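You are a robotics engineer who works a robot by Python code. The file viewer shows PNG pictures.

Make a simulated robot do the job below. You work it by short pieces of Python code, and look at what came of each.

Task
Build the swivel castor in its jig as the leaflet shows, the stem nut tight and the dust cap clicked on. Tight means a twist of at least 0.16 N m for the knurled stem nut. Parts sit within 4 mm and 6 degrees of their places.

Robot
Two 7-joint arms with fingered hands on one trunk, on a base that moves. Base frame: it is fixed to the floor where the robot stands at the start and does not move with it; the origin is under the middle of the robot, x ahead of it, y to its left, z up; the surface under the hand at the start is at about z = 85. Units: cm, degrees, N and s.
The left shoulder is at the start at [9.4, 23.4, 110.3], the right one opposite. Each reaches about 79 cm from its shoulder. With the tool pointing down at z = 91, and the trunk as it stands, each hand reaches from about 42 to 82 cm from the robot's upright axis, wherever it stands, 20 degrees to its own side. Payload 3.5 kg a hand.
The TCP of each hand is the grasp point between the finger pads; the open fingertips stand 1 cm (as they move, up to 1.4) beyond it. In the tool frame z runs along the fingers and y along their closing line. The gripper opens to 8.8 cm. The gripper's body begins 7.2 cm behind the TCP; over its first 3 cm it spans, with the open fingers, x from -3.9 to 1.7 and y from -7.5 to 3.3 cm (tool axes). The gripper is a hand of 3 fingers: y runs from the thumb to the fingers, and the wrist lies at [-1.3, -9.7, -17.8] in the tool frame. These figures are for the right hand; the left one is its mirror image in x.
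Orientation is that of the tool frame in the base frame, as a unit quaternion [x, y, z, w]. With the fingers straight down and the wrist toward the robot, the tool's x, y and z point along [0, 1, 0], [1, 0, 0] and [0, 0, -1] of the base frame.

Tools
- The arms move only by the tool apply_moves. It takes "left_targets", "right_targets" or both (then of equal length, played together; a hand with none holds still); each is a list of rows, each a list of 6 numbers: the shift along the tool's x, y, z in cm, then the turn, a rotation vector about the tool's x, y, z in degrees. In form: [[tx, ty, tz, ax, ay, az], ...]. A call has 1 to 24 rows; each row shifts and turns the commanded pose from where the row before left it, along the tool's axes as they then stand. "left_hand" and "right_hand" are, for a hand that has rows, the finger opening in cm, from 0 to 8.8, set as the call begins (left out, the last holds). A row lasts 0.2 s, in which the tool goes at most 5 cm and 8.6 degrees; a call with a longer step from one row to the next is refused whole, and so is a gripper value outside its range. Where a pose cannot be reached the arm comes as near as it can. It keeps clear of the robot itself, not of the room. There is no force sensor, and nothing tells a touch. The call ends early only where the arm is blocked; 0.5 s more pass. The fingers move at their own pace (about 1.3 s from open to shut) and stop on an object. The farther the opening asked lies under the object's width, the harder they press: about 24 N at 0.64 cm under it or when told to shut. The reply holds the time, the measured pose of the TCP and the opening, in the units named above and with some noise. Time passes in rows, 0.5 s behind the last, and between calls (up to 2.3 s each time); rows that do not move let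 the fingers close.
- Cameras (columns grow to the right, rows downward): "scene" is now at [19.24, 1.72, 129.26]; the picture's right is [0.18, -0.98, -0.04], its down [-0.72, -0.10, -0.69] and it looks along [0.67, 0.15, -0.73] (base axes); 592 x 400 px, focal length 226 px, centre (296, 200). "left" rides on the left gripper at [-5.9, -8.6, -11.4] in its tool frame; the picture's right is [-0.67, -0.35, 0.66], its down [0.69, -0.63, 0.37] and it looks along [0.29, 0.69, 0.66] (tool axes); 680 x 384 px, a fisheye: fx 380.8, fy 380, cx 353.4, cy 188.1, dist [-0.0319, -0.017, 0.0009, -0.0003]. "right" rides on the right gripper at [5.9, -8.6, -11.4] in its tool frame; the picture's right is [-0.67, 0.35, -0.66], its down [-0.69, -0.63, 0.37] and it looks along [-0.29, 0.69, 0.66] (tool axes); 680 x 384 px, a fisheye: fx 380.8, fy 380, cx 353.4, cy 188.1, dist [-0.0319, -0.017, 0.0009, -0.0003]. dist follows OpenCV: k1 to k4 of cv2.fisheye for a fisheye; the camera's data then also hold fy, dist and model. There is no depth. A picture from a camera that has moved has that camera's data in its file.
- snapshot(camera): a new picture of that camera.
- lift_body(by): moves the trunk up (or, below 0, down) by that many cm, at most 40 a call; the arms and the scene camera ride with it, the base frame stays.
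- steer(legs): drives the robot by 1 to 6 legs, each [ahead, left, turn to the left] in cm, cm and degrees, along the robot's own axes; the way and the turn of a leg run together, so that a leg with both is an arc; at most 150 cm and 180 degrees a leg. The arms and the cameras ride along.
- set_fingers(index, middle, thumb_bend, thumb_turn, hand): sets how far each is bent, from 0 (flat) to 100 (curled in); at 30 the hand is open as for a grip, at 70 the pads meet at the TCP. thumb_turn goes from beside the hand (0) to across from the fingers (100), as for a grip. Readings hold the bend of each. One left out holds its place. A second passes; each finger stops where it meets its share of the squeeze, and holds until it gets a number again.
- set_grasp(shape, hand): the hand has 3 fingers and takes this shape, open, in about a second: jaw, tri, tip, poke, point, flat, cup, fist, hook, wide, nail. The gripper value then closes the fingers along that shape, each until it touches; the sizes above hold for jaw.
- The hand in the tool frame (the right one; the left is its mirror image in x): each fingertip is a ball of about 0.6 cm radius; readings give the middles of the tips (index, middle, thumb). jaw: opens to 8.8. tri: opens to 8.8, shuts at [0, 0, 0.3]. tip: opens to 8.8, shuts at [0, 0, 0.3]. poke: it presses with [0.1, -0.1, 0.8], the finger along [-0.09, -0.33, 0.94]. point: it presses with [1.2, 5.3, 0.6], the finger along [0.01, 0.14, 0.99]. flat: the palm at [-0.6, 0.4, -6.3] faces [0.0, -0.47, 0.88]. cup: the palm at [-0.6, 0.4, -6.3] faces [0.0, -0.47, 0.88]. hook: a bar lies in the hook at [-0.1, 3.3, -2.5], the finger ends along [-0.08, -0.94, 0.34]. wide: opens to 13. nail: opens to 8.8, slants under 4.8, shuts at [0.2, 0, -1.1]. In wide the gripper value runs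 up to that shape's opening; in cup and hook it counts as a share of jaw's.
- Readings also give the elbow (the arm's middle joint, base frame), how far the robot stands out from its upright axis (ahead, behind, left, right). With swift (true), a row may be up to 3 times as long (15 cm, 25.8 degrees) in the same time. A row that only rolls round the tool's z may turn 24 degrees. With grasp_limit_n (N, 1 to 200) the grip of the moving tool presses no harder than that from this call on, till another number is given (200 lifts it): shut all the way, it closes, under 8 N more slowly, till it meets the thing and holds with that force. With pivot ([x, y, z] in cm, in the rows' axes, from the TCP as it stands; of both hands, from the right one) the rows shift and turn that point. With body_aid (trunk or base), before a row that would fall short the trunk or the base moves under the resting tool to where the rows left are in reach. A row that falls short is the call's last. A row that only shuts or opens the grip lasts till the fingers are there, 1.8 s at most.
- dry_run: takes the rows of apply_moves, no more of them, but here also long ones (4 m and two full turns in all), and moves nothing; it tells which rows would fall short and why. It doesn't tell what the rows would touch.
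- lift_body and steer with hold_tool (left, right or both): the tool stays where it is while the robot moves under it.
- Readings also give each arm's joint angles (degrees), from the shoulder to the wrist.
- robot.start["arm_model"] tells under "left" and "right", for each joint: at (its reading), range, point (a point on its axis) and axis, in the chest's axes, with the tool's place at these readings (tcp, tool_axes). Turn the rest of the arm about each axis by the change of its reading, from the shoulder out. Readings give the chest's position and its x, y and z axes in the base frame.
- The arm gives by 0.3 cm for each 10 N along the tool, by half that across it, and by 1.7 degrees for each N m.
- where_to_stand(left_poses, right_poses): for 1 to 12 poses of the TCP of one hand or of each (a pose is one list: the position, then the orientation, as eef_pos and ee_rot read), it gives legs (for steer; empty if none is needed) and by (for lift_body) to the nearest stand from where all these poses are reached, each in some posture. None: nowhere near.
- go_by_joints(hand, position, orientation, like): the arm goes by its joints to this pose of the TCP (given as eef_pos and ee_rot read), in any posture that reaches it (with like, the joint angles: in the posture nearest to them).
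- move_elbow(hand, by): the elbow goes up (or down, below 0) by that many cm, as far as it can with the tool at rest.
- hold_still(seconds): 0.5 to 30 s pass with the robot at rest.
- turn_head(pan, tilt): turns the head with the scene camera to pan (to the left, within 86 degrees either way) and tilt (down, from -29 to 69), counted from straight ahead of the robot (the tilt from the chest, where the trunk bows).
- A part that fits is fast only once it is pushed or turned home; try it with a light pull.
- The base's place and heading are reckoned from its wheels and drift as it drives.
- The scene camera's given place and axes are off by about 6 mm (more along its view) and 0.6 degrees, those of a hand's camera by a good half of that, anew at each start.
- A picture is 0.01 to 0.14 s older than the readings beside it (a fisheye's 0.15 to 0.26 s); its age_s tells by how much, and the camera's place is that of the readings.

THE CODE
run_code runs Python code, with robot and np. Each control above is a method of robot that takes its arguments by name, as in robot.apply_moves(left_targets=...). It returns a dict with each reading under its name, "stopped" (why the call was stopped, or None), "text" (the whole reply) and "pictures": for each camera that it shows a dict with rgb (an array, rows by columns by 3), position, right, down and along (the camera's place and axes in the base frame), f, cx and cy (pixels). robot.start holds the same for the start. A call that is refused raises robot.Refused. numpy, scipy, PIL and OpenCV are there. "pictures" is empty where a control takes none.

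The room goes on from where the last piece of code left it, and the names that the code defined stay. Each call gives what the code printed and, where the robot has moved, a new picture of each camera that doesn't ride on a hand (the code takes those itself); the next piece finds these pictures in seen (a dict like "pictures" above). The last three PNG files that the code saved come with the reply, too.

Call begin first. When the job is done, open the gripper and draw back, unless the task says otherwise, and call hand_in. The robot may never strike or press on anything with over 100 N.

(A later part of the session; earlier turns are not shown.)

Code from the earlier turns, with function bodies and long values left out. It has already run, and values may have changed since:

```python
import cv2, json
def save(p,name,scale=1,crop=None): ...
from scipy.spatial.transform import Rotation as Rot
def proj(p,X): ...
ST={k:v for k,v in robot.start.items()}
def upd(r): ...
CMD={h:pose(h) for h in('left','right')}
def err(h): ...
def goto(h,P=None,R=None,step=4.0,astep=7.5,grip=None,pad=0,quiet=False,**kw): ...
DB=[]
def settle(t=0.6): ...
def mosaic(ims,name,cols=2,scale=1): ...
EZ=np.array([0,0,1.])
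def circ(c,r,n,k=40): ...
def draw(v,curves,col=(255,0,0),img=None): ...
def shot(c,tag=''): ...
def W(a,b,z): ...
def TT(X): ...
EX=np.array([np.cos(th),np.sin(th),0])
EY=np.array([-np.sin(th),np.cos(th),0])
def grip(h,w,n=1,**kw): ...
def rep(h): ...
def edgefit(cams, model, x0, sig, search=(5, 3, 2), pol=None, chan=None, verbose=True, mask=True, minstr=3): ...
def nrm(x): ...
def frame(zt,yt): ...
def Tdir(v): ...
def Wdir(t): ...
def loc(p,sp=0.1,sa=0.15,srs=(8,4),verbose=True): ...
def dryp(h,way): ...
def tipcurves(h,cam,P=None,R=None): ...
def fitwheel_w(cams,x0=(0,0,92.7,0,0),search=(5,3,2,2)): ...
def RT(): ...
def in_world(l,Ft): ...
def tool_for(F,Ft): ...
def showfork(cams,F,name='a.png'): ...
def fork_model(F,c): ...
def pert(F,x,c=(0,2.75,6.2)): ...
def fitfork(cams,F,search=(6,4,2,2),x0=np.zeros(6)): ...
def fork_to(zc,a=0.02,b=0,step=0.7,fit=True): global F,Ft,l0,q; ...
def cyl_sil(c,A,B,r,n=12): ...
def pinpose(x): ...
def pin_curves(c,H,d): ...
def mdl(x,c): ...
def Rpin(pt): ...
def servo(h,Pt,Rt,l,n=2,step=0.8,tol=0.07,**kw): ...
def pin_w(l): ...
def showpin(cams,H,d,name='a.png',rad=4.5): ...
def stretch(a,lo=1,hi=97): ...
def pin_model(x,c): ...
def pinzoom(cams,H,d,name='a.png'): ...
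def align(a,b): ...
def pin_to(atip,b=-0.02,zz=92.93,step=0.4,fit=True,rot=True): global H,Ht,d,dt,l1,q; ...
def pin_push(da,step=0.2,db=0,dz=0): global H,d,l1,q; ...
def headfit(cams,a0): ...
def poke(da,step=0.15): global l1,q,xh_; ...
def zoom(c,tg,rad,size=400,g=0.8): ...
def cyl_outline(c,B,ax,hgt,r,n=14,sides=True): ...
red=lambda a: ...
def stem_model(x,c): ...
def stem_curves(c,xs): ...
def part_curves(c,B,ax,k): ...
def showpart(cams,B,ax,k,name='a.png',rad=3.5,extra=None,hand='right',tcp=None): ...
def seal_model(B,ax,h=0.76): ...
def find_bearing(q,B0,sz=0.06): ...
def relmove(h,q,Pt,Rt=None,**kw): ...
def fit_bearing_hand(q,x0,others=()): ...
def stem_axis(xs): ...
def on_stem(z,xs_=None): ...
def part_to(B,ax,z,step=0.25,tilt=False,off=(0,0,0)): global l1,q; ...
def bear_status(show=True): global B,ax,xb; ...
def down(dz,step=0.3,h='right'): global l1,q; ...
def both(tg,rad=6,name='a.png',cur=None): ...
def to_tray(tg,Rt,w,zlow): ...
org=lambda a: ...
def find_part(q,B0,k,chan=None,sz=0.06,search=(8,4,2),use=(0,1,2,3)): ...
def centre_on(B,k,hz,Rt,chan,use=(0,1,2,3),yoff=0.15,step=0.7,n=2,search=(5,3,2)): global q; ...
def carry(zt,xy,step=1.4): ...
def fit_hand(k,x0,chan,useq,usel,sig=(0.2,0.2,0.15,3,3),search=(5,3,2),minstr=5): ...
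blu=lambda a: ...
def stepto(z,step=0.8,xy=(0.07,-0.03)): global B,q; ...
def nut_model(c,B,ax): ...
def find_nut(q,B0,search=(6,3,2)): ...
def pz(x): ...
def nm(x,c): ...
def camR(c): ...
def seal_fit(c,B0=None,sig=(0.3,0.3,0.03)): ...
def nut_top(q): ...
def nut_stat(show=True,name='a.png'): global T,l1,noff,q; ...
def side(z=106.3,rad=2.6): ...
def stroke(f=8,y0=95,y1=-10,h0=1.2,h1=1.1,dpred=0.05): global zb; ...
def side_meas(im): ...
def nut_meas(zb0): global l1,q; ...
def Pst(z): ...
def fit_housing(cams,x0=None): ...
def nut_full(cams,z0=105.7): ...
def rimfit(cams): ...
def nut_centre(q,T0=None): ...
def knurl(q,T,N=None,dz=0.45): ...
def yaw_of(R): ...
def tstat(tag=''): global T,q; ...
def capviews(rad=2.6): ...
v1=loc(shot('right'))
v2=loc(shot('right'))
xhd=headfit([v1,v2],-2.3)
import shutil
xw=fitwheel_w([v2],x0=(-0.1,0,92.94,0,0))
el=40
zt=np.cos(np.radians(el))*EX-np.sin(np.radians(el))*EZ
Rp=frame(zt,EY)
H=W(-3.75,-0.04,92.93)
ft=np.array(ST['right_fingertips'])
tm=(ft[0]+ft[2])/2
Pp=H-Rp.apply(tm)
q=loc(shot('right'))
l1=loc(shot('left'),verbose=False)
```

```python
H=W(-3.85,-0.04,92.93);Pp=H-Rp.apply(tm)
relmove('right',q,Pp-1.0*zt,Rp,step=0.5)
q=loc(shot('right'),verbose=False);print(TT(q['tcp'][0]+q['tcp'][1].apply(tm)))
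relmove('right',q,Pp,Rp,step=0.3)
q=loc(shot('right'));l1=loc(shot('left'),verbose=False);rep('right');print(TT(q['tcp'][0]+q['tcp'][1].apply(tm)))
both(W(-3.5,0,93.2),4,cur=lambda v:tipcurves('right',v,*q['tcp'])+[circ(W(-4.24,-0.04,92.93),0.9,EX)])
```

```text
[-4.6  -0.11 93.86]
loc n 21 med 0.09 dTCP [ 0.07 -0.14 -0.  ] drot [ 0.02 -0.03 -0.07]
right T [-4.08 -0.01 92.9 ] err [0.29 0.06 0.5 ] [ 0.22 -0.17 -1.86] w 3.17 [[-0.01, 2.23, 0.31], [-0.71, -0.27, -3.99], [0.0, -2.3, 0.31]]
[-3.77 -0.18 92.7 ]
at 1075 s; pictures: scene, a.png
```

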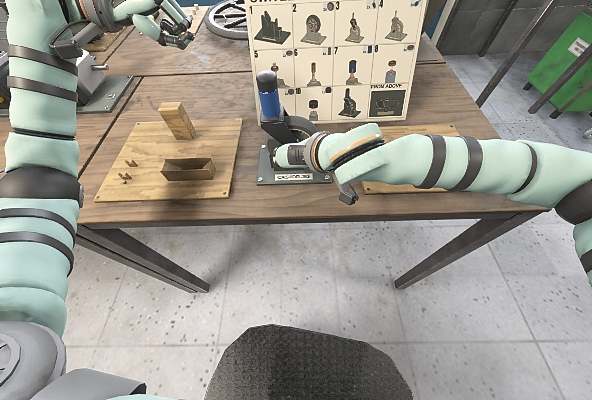

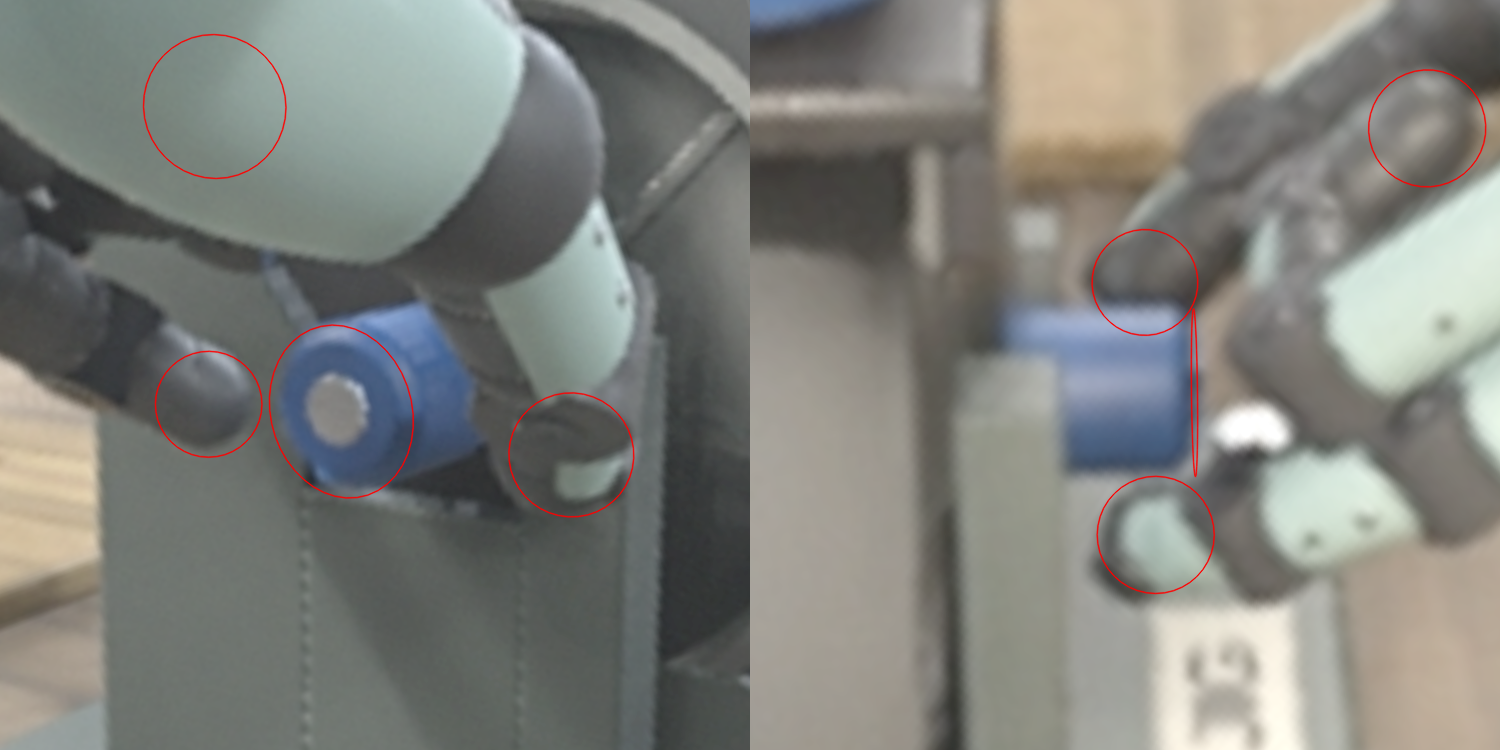

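```python
goto('right',CMD['right'][0]+Wdir(np.array([0.1,0.12,0.17])),quiet=True);settle()
grip('right',0,n=1,grasp_limit_n=2);settle(2.0);rep('right')
def pv():
    global q,l1
    q=loc(shot('right'),verbose=False);l1=loc(shot('left'),verbose=False)
    print('tips',TT(q['tcp'][0]+q['tcp'][1].apply(tm)),'w',ST['right_gripper_width'])
    cur=[circ(W(-4.24,-0.04,92.93),0.9,EX)]
    return [draw(zoom(c,W(-3.3,0,93.2),3.5,750,0.7),cur) for c in (q,l1)]
ims=pv()
if ST['right_gripper_width']>1.2:
    goto('right',CMD['right'][0]-0.45*EX,step=0.1,quiet=True);settle();rep('right')
    ims+=pv()
mosaic(ims,'a.png')
```

```text
right T [-3.95  0.19 93.2 ] err [0.32 0.14 0.63] [ 0.22 -0.17 -1.86] w 1.5 [[0.08, 1.18, 0.33], [-0.68, -0.25, -4.23], [0.07, -1.47, 0.24]]
tips [-3.73  0.06 93.03] w 1.5
right T [-4.61  0.19 93.05] err [0.11 0.13 0.48] [ 0.22 -0.17 -1.86] w 1.53 [[0.08, 1.18, 0.33], [-0.68, -0.25, -4.23], [0.07, -1.47, 0.24]]
tips [-4.32  0.09 92.81] w 1.53
at 1082 s; pictures: scene, a.png
```

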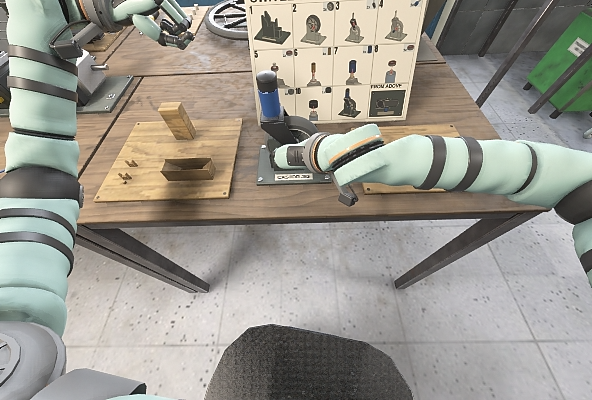

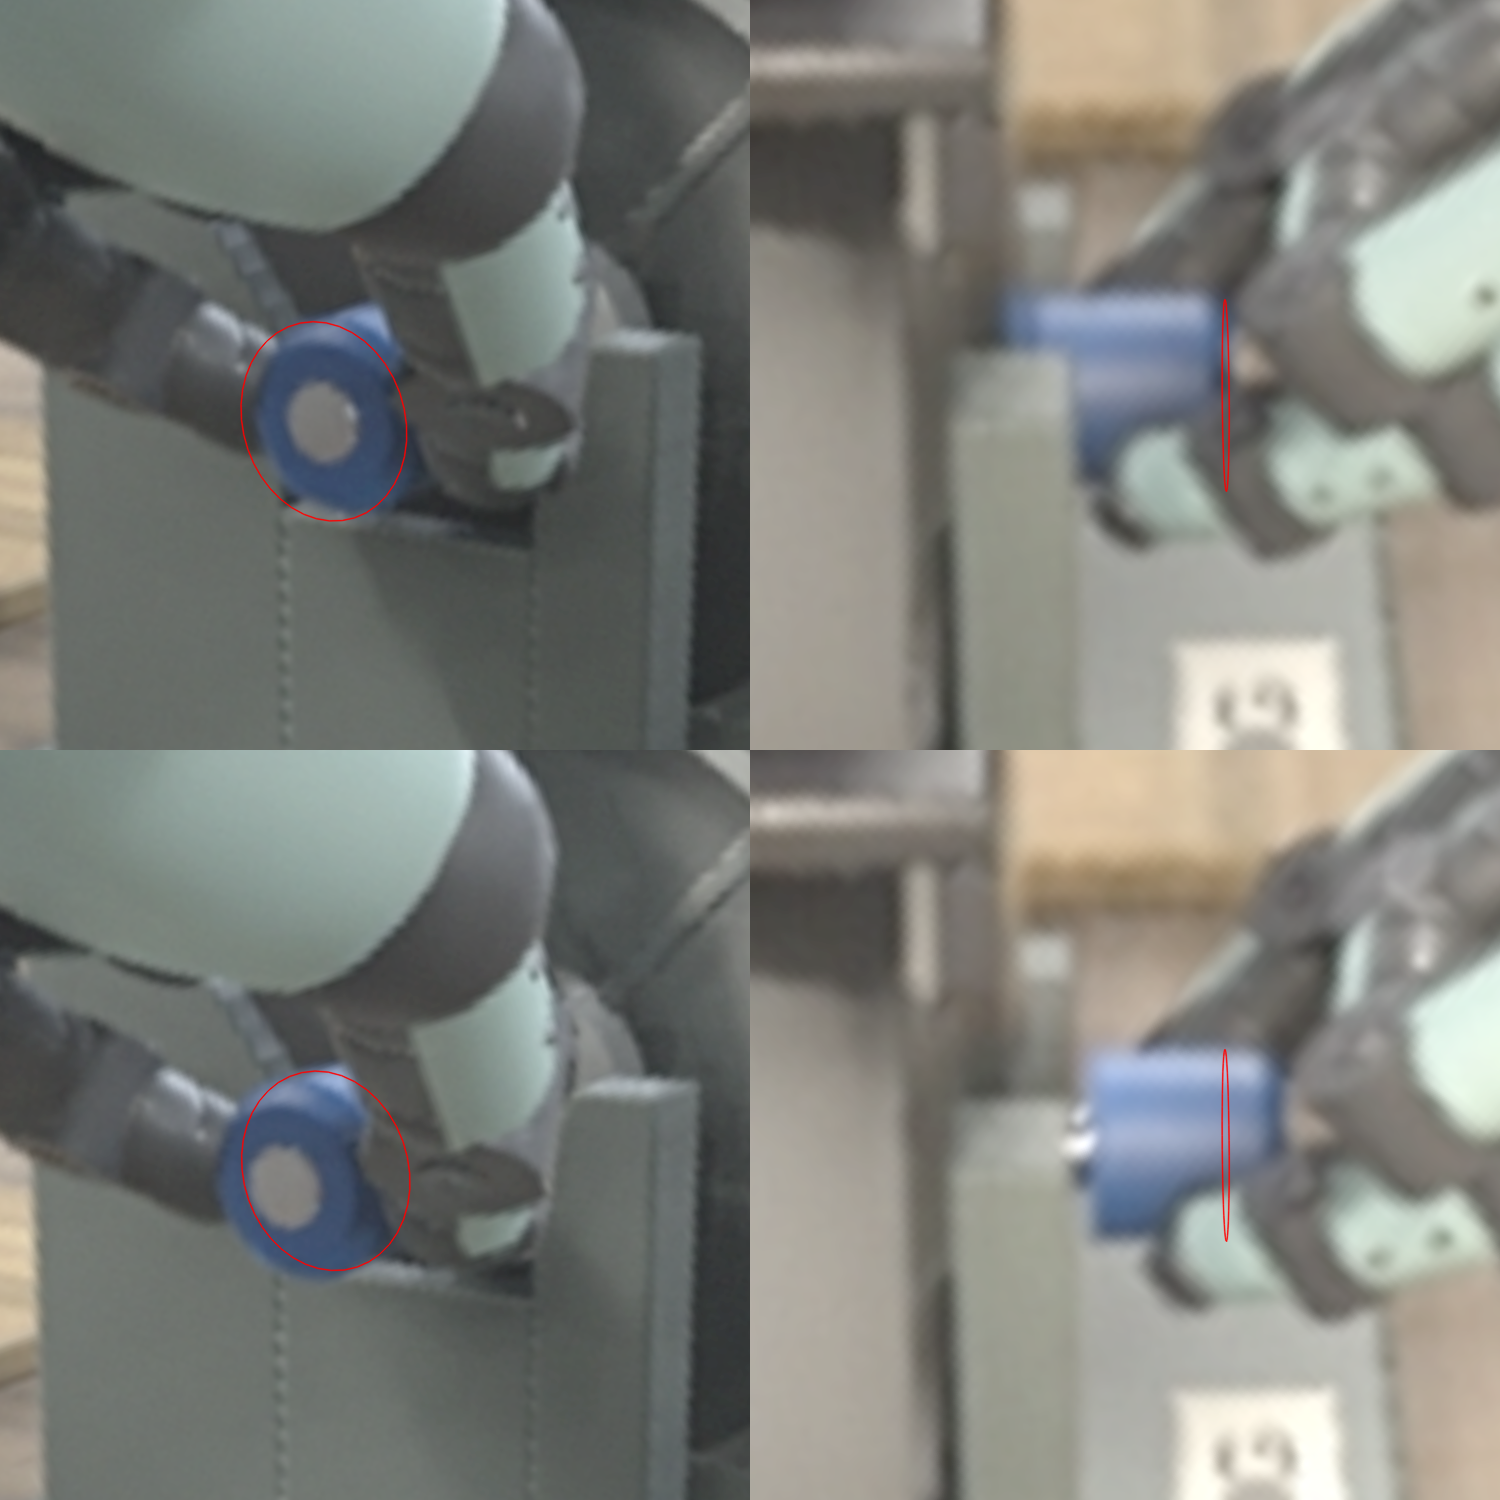

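```python
grip('right',0,n=2,grasp_limit_n=4);settle(0.5)
goto('right',CMD['right'][0]+0.45*EX+[0,0,0.05],step=0.1,quiet=True);settle();rep('right')
ims=pv()
goto('right',CMD['right'][0]+0.2*EX,step=0.1,quiet=True);settle();rep('right')
ims+=pv()
mosaic(ims,'a.png')
```

```text
right T [-3.91  0.15 93.13] err [0.37 0.1  0.51] [ 0.22 -0.17 -1.86] w 1.46 [[-0.05, 1.08, 0.27], [-0.72, -0.33, -4.32], [0.07, -1.47, 0.24]]
tips [-3.63 -0.03 93.11] w 1.46
right T [-3.91  0.15 93.2 ] err [0.17 0.1  0.58] [ 0.22 -0.17 -1.86] w 1.46 [[-0.05, 1.08, 0.27], [-0.72, -0.33, -4.32], [0.22, -1.49, 0.22]]
tips [-3.52  0.12 92.99] w 1.46
at 1086 s; pictures: scene, a.png
```

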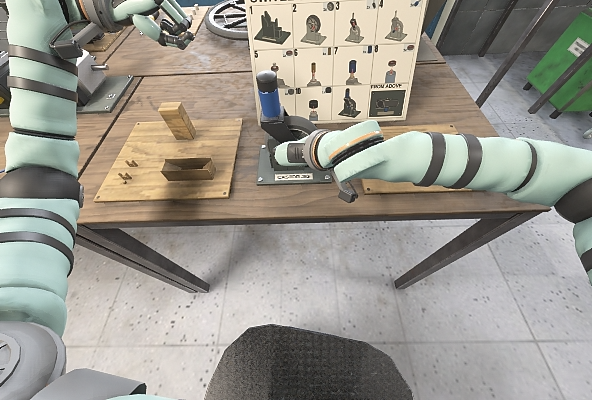

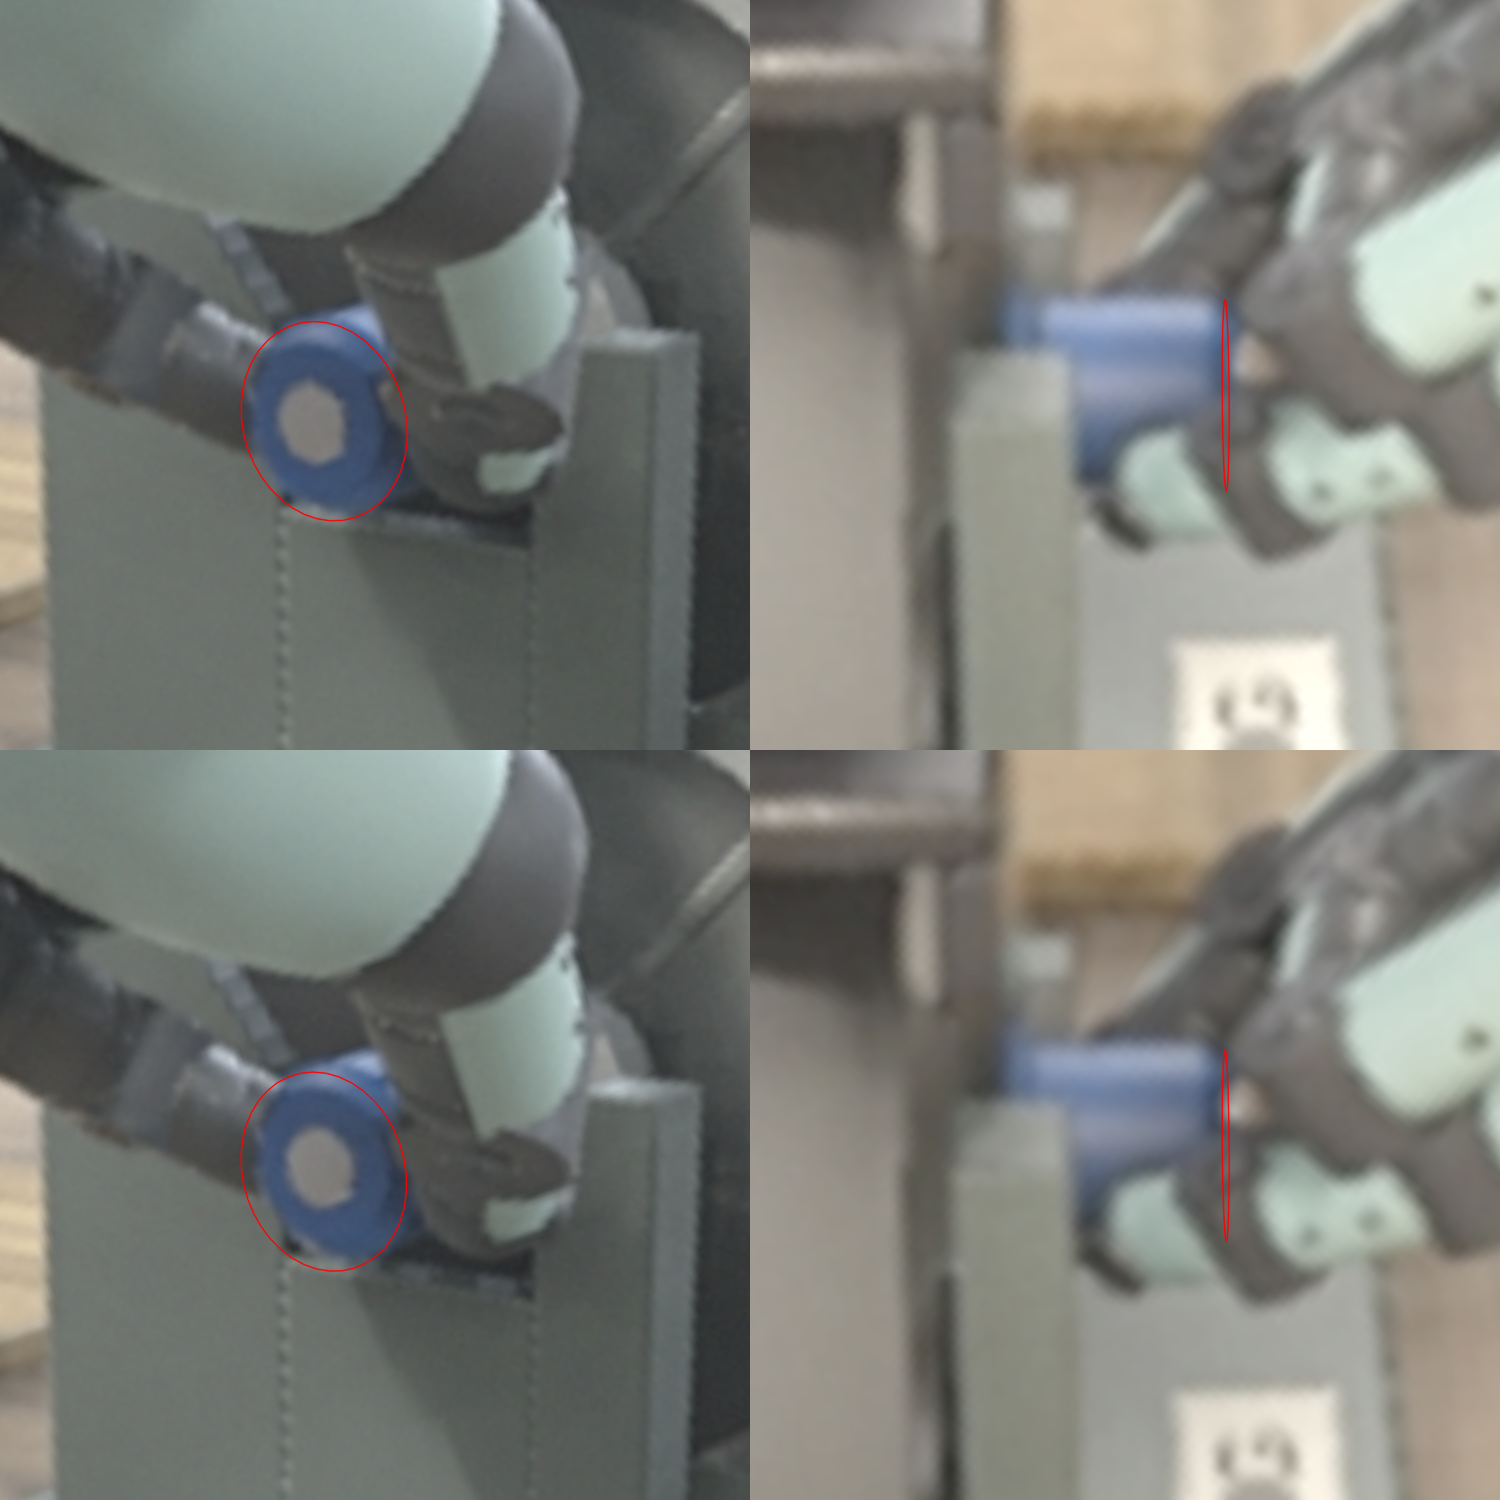

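```python
grip('right',3.2,n=3);settle(0.5)
goto('right',CMD['right'][0]-3*zt,step=0.5,quiet=True)
goto('right',W(-12,-2,103),Rp,step=2,quiet=True)
upd(robot.set_grasp(shape='fist',hand='right'))
sc=shot('scene');save(zoom(sc,W(19,-9,102),24,1100,0.9)['rgb'],'a.png')
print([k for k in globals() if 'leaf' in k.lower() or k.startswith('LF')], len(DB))
```

```text
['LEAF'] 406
at 1094 s; pictures: scene, a.png
```

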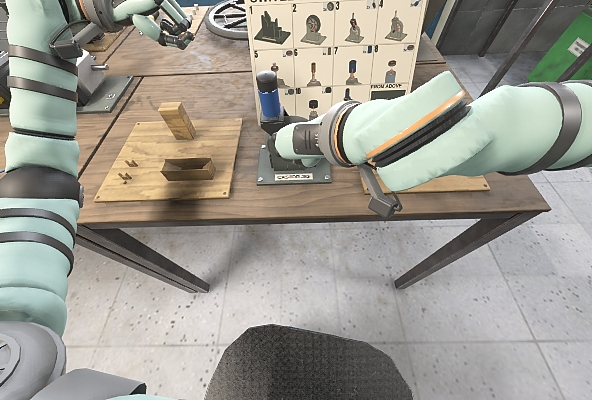

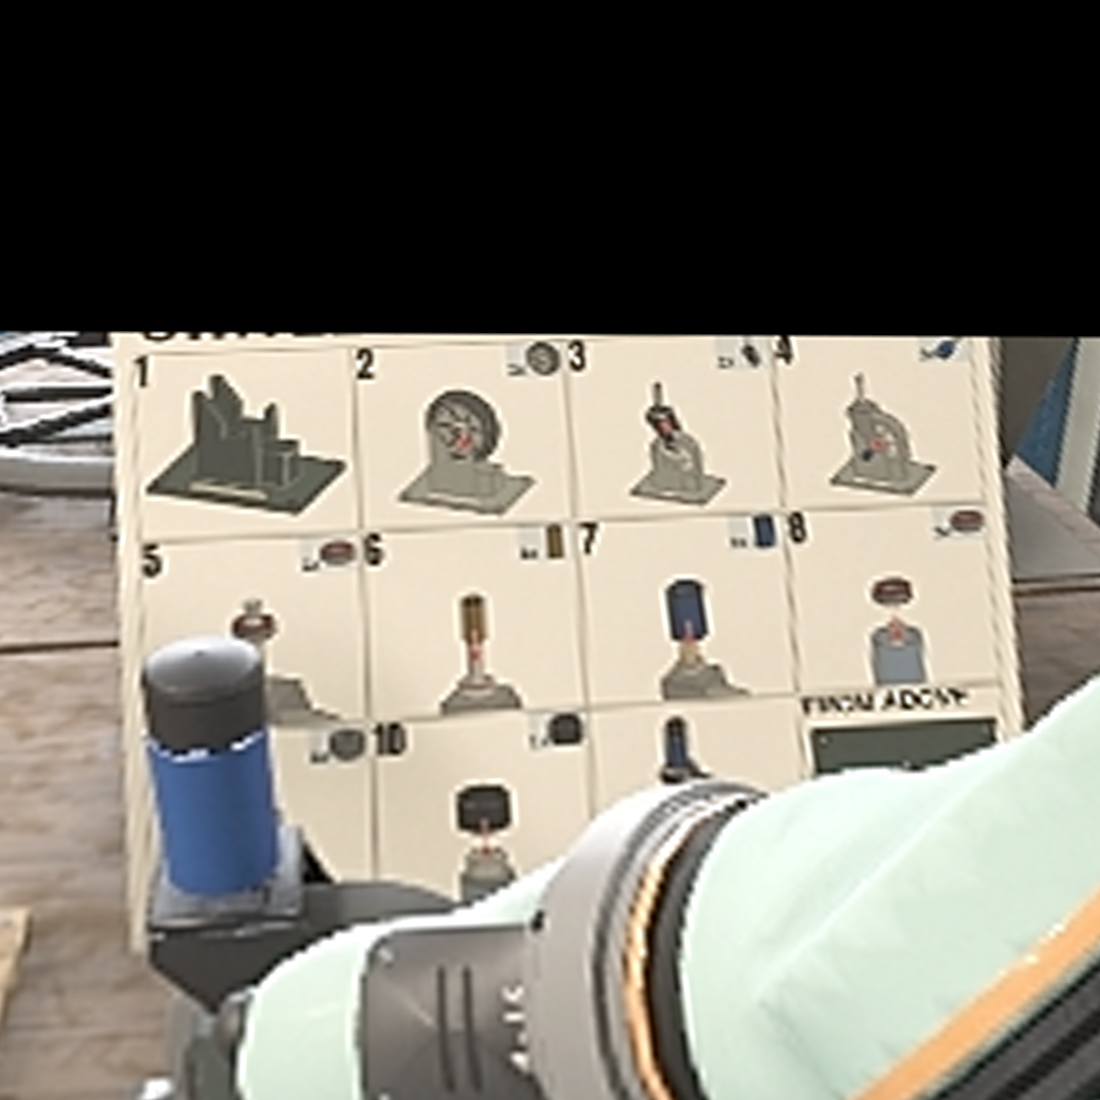

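```python
el=28;zk=np.cos(np.radians(el))*EX-np.sin(np.radians(el))*EZ
Rk=frame(zk,EY)
dfin=np.array([-0.09,-0.33,0.94]);d=Tdir(Rk.apply(dfin));ya=-np.degrees(np.arctan2(d[1],d[0]))
Rk=Rot.from_euler('z',ya,degrees=True)*Rk;print(ya,Tdir(Rk.apply(dfin)))
E=W(-4.24,-0.04,92.93)
Pk=E-Rk.apply([0.1,-0.1,0.8])
print('cam',TT(Pk+Rk.apply([5.9,-8.6,-11.4])),'wrist',TT(Pk+Rk.apply([-1.3,-9.7,-17.8])))
print(str(dryp('right',[(Pk-6*EX+[0,0,4],Rk),(Pk-3*EX,Rk),(Pk+1*EX,Rk)]))[:400])
goto('right',Pk-7*EX+[0,0,5],Rk,step=1.5,astep=4,quiet=True)
upd(robot.set_grasp(shape='poke',hand='right'));settle();rep('right')
ft=np.array(ST['right_fingertips']);tp=ft[0]
q=loc(shot('right'))
relmove('right',q,E-2.2*EX-Rk.apply(tp),Rk,step=0.8)
q=loc(shot('right'));l1=loc(shot('left'),verbose=False);rep('right');print('tip',TT(q['tcp'][0]+q['tcp'][1].apply(tp)))
both(W(-4.5,0,93.2),5,cur=lambda v:tipcurves('right',v,*q['tcp'])+[circ(E,0.9,EX)])
```

```text
20.723812466715337 [ 0.93 -0.   -0.36]
cam [-13.85 -12.77  93.54] wrist [-15.59 -14.6  102.9 ]
every row is in reach
right fingertips at the last pose, as now bent (base frame): [[45.1, 7.3, 95.6], [45.8, 7.6, 96.7], [45.6, 10.2, 93.2]]
right T [-11.76   0.16  98.95] err [0.13 0.34 0.56] [ 0.25 -0.16 -1.99] w 0.0 [[0.19, 0.05, 0.26], [-0.78, -0.3, -3.94], [0.52, -0.24, -3.49]]
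loc n 24 med 0.1 dTCP [ 0.02 -0.1  -0.01] drot [ 0.11  0.01 -0.  ]
loc n 22 med 0.1 dTCP [-0.11 -0.06 -0.02] drot [ 0.2   0.07 -0.05]
right T [-6.52 -0.24 93.22] err [0.18 0.14 0.54] [-0.08 -0.01 -1.93] w 0.0 [[0.17, -0.03, 0.32], [-0.73, -0.37, -4.02], [0.52, -0.24, -3.49]]
tip [-6.52 -0.21 92.91]
at 1100 s; pictures: scene, a.png
```

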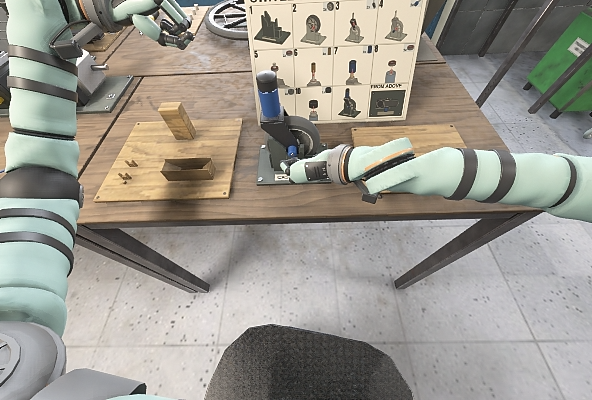

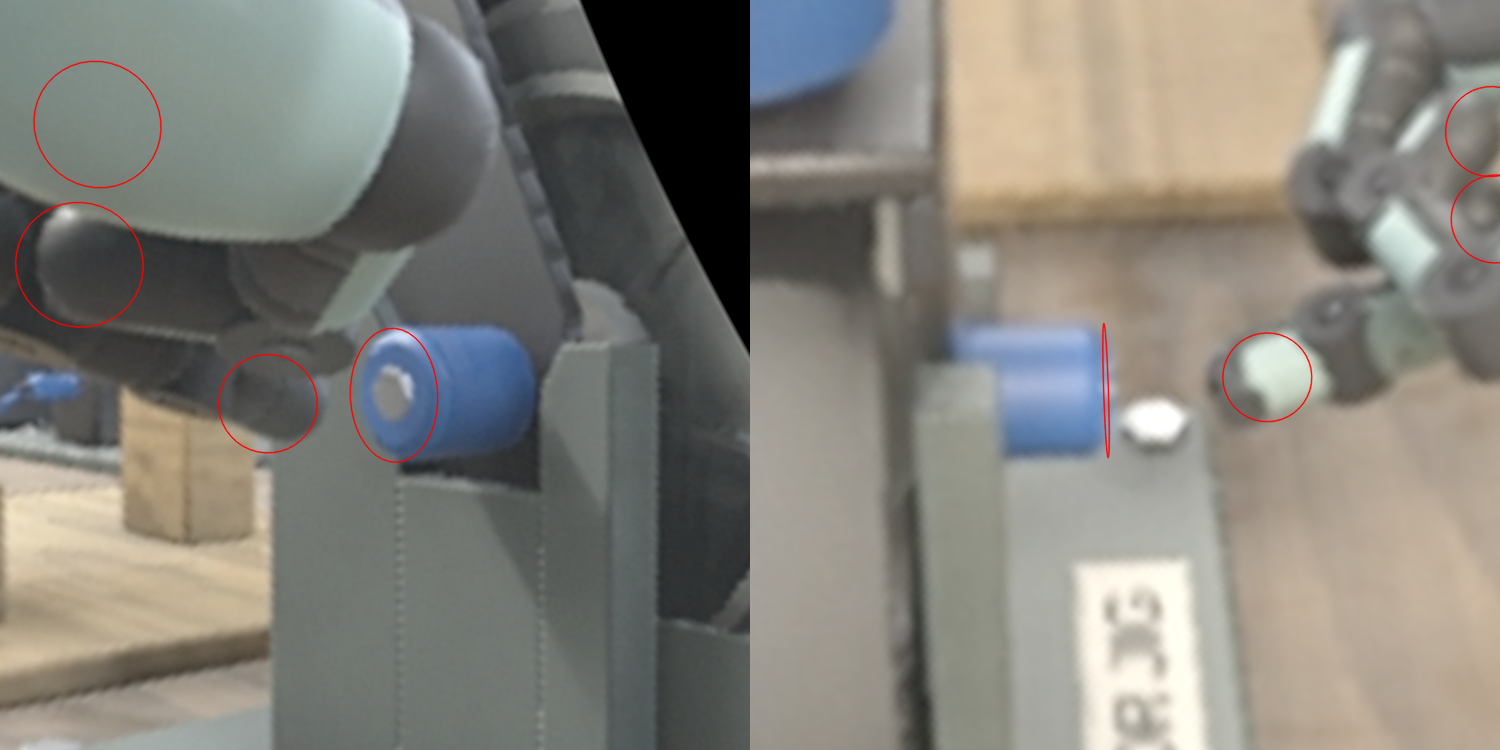

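```python
def pinmeas():
    global q,l1
    l1=loc(shot('left'),verbose=False)
    # head's outer end along its upper side, seen from the left; housing for the fork
    a=np.linspace(-5.2,-1.5,149);I=0
    for ang in (100,115,130):
        P=np.array([W(k,-0.04+0.85*np.cos(np.radians(ang-60)),92.93+0.85*np.sin(np.radians(ang-60))) for k in a]);uv=proj(l1,P)
        I=I+cv2.remap(blu(l1['rgb'].astype(np.float32)),uv[:,0].astype(np.float32)[None],uv[:,1].astype(np.float32)[None],cv2.INTER_LINEAR)[0]
    th=(I[:15].mean()+np.percentile(I,85))/2;end=a[np.argmax(I>th)]
    def m(x,c): return [(p_,0) for p_ in cyl_outline(c,W(x[0],3.6,100.76),nrm([x[1],0.6]),4.89,1.77)[2:]]
    x=edgefit([l1],m,[0,0],[0.5,3],search=(8,4,2),chan=blu,minstr=6,mask=False,verbose=False)
    e=err('right')
    print('head end %.2f  housing a %.2f tilt %.1f'%(end,x[0],x[1]),'rel %.2f'%(end-x[0]+np.radians(x[1])*7.8),'err',Tdir(e[0]),'tip',ST['right_fingertips'][0])
    return draw(zoom(l1,W(-2.5,0,94),4.5,750,0.7),[circ(E,0.9,EX)])
ims=[pinmeas()]
goto('right',CMD['right'][0]+1.0*EX+0.15*EY+[0,0,0.05],step=0.25,quiet=True);settle();pinmeas()
for i in range(4):
    goto('right',CMD['right'][0]+0.25*EX,step=0.1,quiet=True);settle();im=pinmeas()
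ims.append(im);mosaic(ims,'a.png')
```

```text
head end -4.25  housing a -0.11 tilt 0.1 rel -4.13 err [0.18 0.14 0.54] tip [0.17, -0.03, 0.32]
head end -4.22  housing a -0.10 tilt -0.1 rel -4.14 err [0.22 0.13 0.55] tip [0.17, -0.03, 0.32]
head end -4.22  housing a -0.09 tilt -0.2 rel -4.17 err [0.29 0.11 0.53] tip [0.21, 0.2, 0.23]
head end -4.17  housing a -0.08 tilt -0.4 rel -4.15 err [0.13 0.14 0.59] tip [0.16, 0.11, 0.3]
head end -3.98  housing a 0.06 tilt 0.1 rel -4.02 err [0.07 0.19 0.47] tip [0.16, 0.11, 0.3]
head end -3.78  housing a 0.32 tilt -0.3 rel -4.14 err [-0.01  0.18  0.53] tip [0.19, 0.09, 0.19]
at 1108 s; pictures: scene, a.png
```

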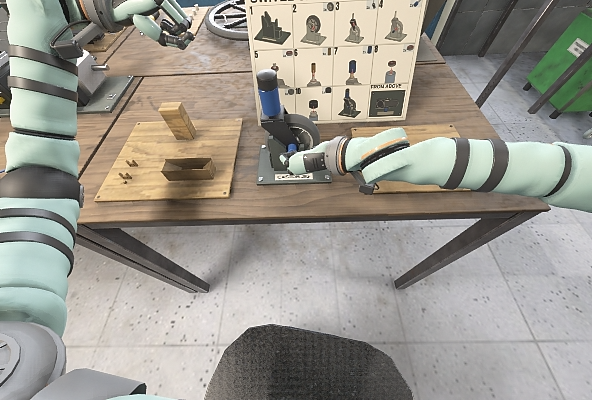

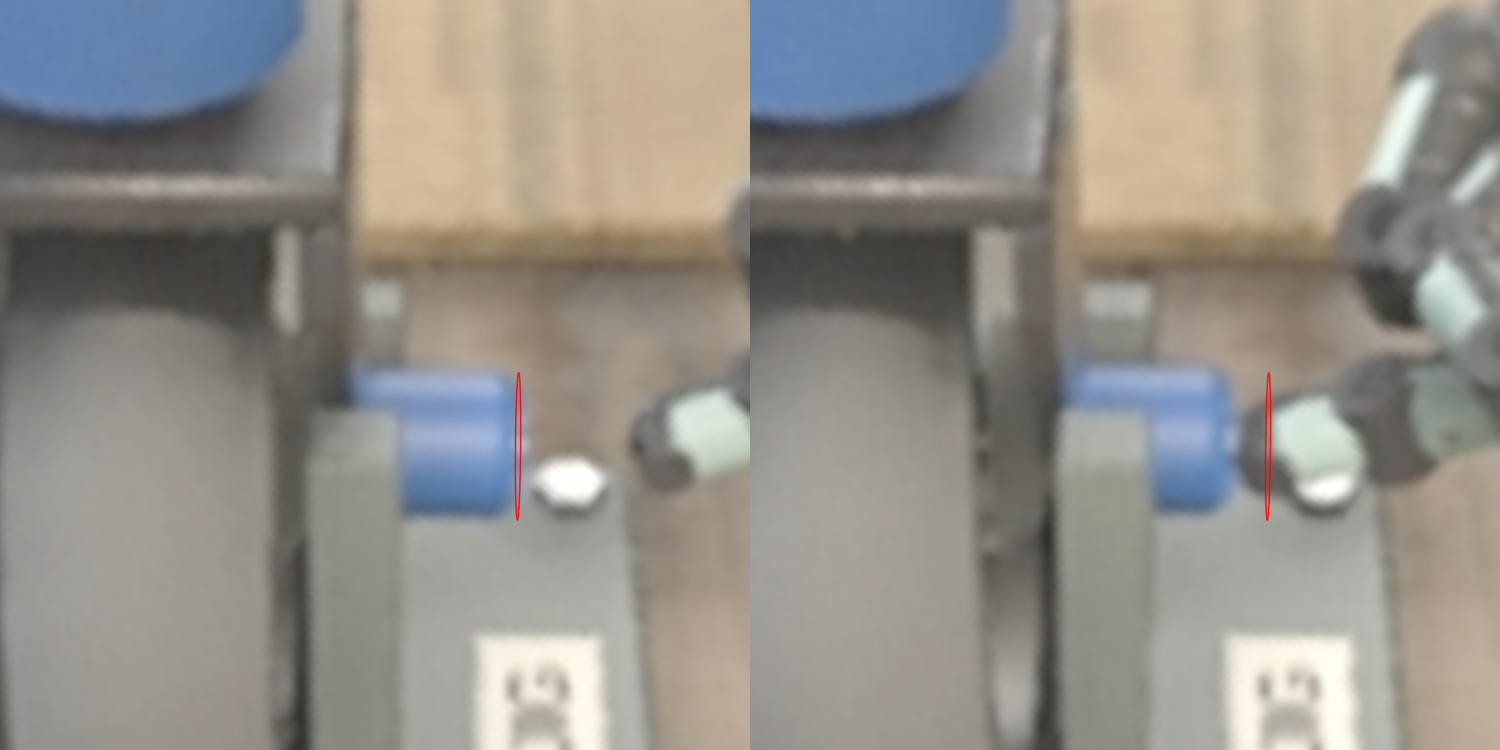

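```python
ims=[]
for i in range(3):
    goto('right',CMD['right'][0]+0.22*EX,step=0.1,quiet=True);settle();im=pinmeas()
    xh_=fit_housing([l1],[0.3,3.6,0,0.6])[0]
    if xh_[0]>0.55 or abs(xh_[2])>2.5: break
mosaic([im,zoom(l1,W(0,2,97),13,750,0.7)['rgb']],'a.png')
```

```text
head end -3.80  housing a 0.35 tilt -0.3 rel -4.19 err [-0.16  0.24  0.61] tip [0.22, 0.12, 0.26]
fit [0.34 3.62 0.15 0.88] n 30 med 0.17
head end -3.78  housing a 0.39 tilt 0.2 rel -4.13 err [-0.3   0.24  0.54] tip [0.13, 0.07, 0.26]
fit [0.38 3.58 0.22 1.48] n 30 med 0.21
head end -3.78  housing a 0.40 tilt 0.7 rel -4.08 err [-0.52  0.28  0.56] tip [0.22, -0.04, 0.22]
fit [0.41 3.58 0.65 1.  ] n 30 med 0.2
at 1113 s; pictures: scene, a.png
```

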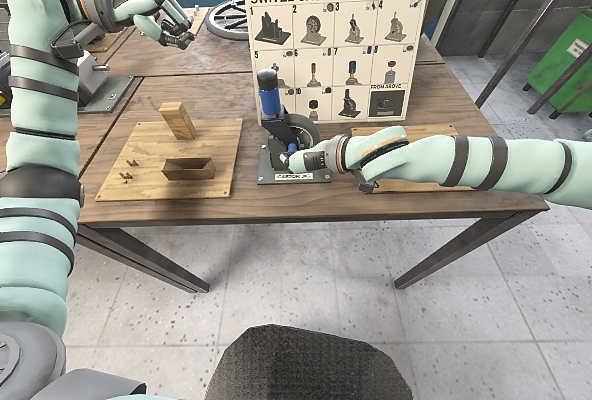

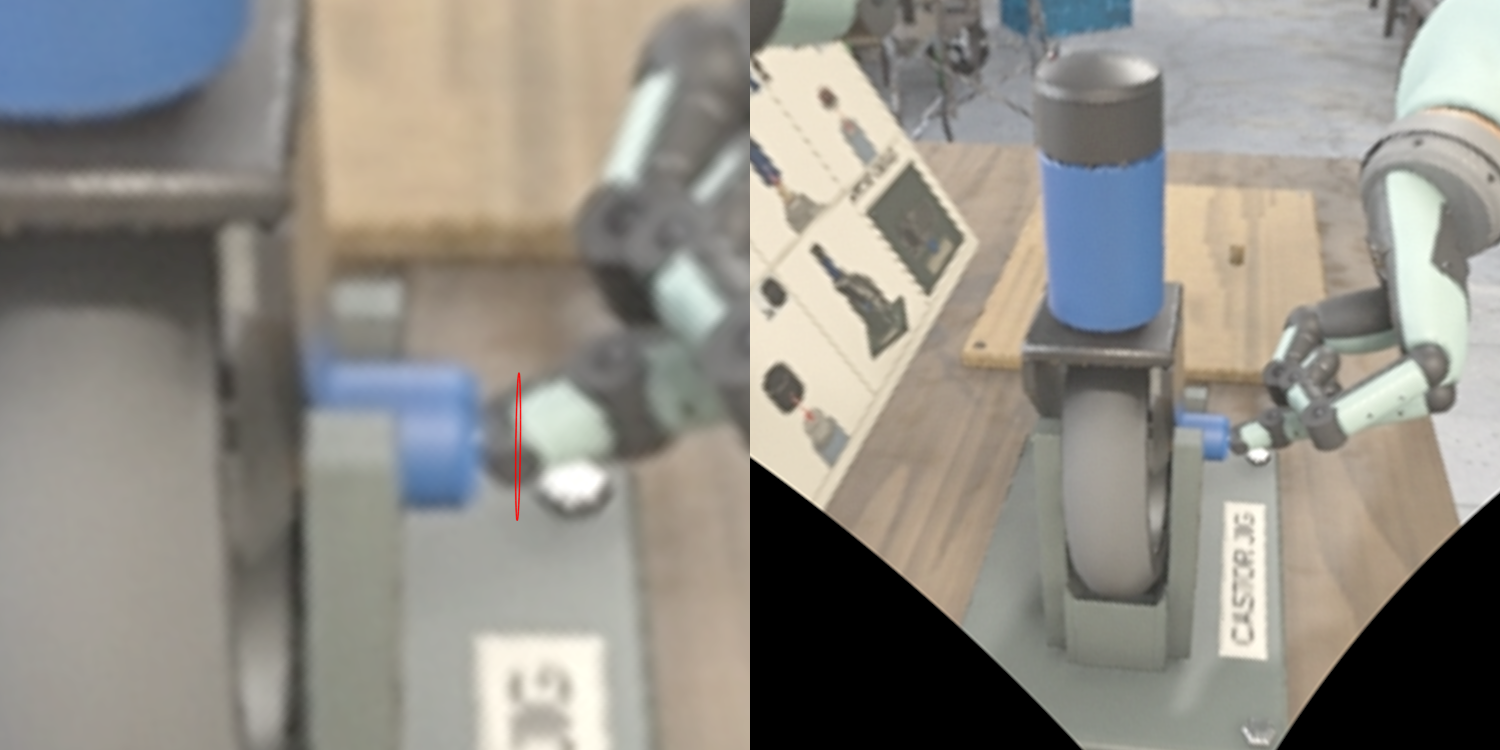

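```python
goto('right',CMD['right'][0]-1.2*EX,step=0.15,quiet=True);settle();pinmeas()
goto('right',CMD['right'][0]-5*EX+[0,0,3],step=1.0,quiet=True)
goto('right',W(-12,-1,101),Rp,step=1.5,astep=4,quiet=True)
upd(robot.set_grasp(shape='tip',hand='right'));grip('right',3.2,n=3,grasp_limit_n=2);settle()
ft=np.array(ST['right_fingertips']);tm=(ft[0]+ft[2])/2
q=loc(shot('right'),verbose=False);im=pinmeas();print(fit_housing([q,l1],[0.3,3.6,0,0.6])[0]);print(headfit([q,l1],-1.95))
```

```text
head end -3.80  housing a 0.27 tilt -0.1 rel -4.09 err [0.33 0.07 0.56] tip [0.17, -0.01, 0.15]
head end -3.83  housing a 0.27 tilt -0.2 rel -4.12 err [-0.    0.52  0.42] tip [0.01, 2.2, 0.45]
fit [0.25 3.63 0.21 0.38] n 39 med 0.22
[0.25 3.63 0.21 0.38]
fit [-1.93 -0.02 93.01] n 57 med 0.24
[-1.93 -0.02 93.01]
at 1123 s; pictures: scene, a.png
```

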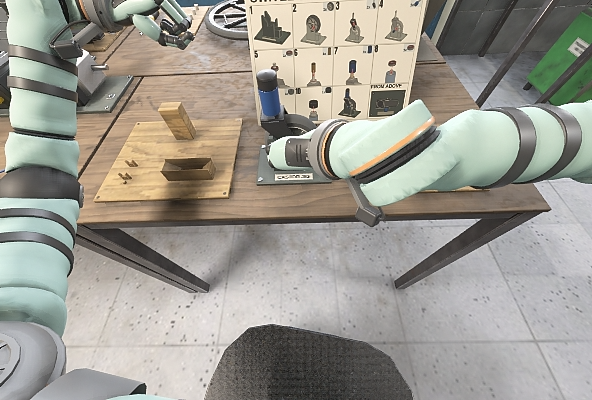

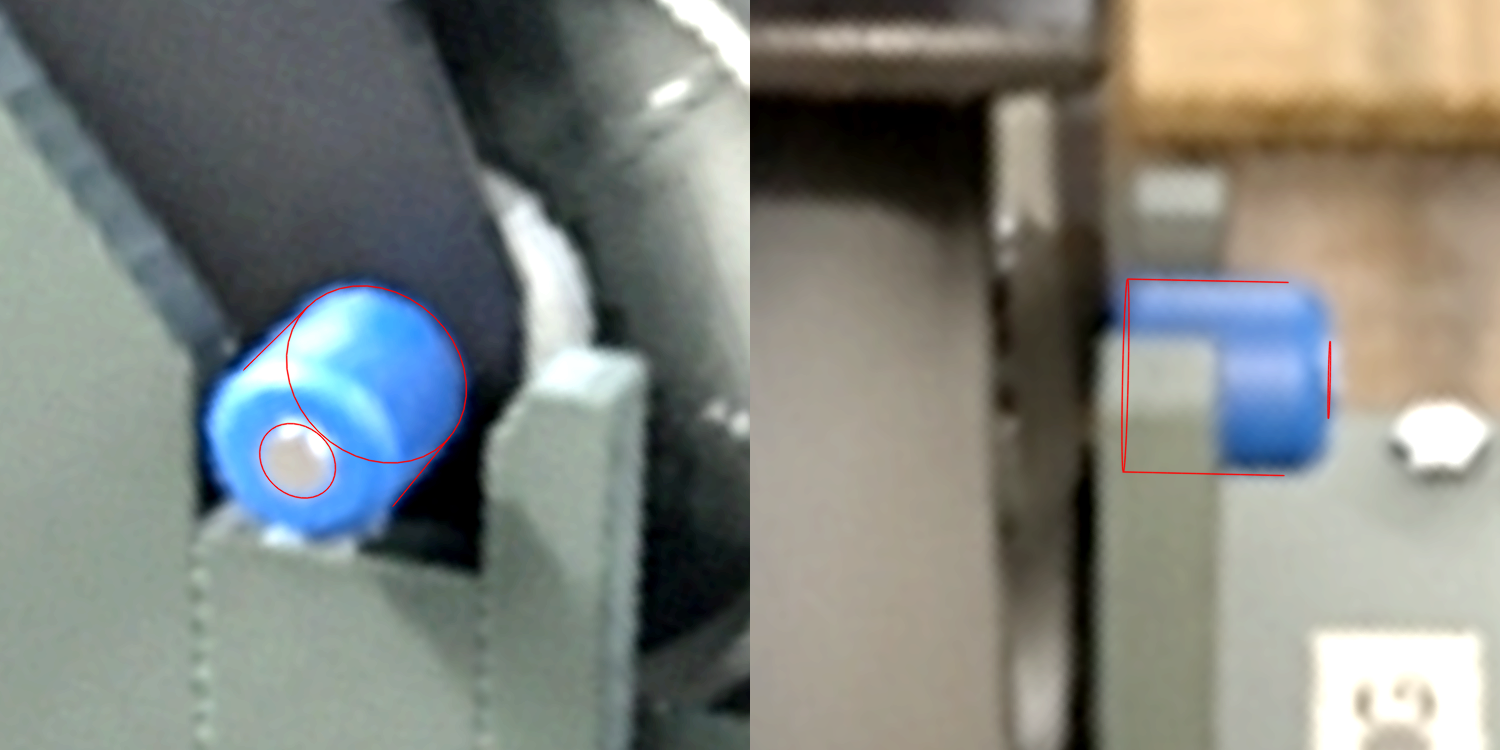

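```python
H=W(-3.62,-0.02,93.0);Pp=H-Rp.apply(tm)
relmove('right',q,Pp-3*zt,Rp,step=1.0)
for dd,st in ((1.0,0.5),(0.35,0.25),(0.0,0.15)):
    q=loc(shot('right'),verbose=False);relmove('right',q,Pp-dd*zt,Rp,step=st)
ims=pv();pinmeas();mosaic(ims,'a.png')
```

```text
tips [-3.71 -0.07 93.24] w 3.39
head end -3.78  housing a 0.26 tilt 0.0 rel -4.03 err [0.2  0.03 0.63] tip [0.04, 2.24, 0.34]
at 1131 s; pictures: scene, a.png
```

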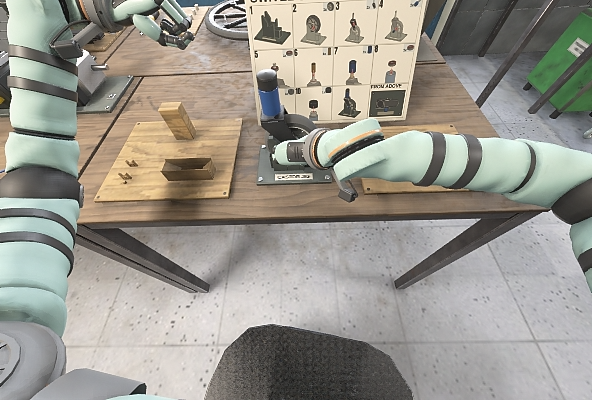

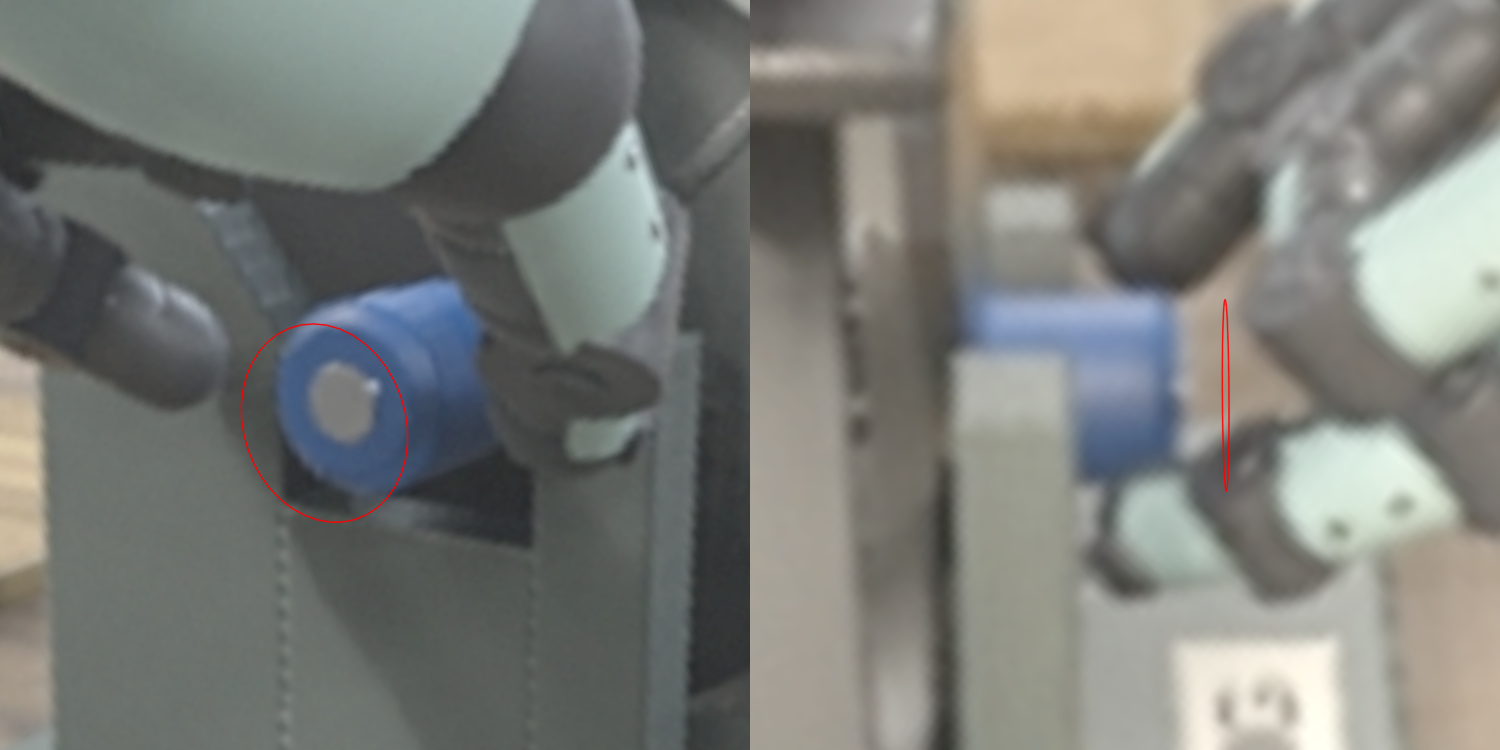

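```python
goto('right',CMD['right'][0]+Wdir(np.array([0.05,0.04,-0.2])),quiet=True);settle()
grip('right',0,n=1,grasp_limit_n=2);settle(2.0)
ims=pv();pinmeas()
if ST['right_gripper_width']>1.1:
    for i in range(3):
        goto('right',CMD['right'][0]-0.1*EX,step=0.05,quiet=True);settle();im=pv();pinmeas()
        if TT(q['tcp'][0]+q['tcp'][1].apply(tm))[0]<-3.87: break
    ims+=im
mosaic(ims,'a.png')
```

```text
tips [-3.78  0.16 93.17] w 2.24
head end -3.80  housing a 0.25 tilt 0.1 rel -4.03 err [0.07 0.21 0.7 ] tip [0.09, 1.6, 0.3]
tips [-3.69  0.05 93.03] w 2.06
head end -3.80  housing a 0.26 tilt -0.1 rel -4.07 err [0.29 0.1  0.54] tip [0.15, 1.42, 0.28]
tips [-3.86  0.1  92.84] w 1.69
head end -3.80  housing a 0.27 tilt -0.2 rel -4.10 err [0.27 0.11 0.47] tip [0.07, 1.43, 0.29]
tips [-3.88  0.13 92.85] w 1.65
head end -3.83  housing a 0.27 tilt -0.3 rel -4.14 err [0.33 0.15 0.49] tip [0.15, 1.32, 0.37]
at 1139 s; pictures: scene, a.png
```

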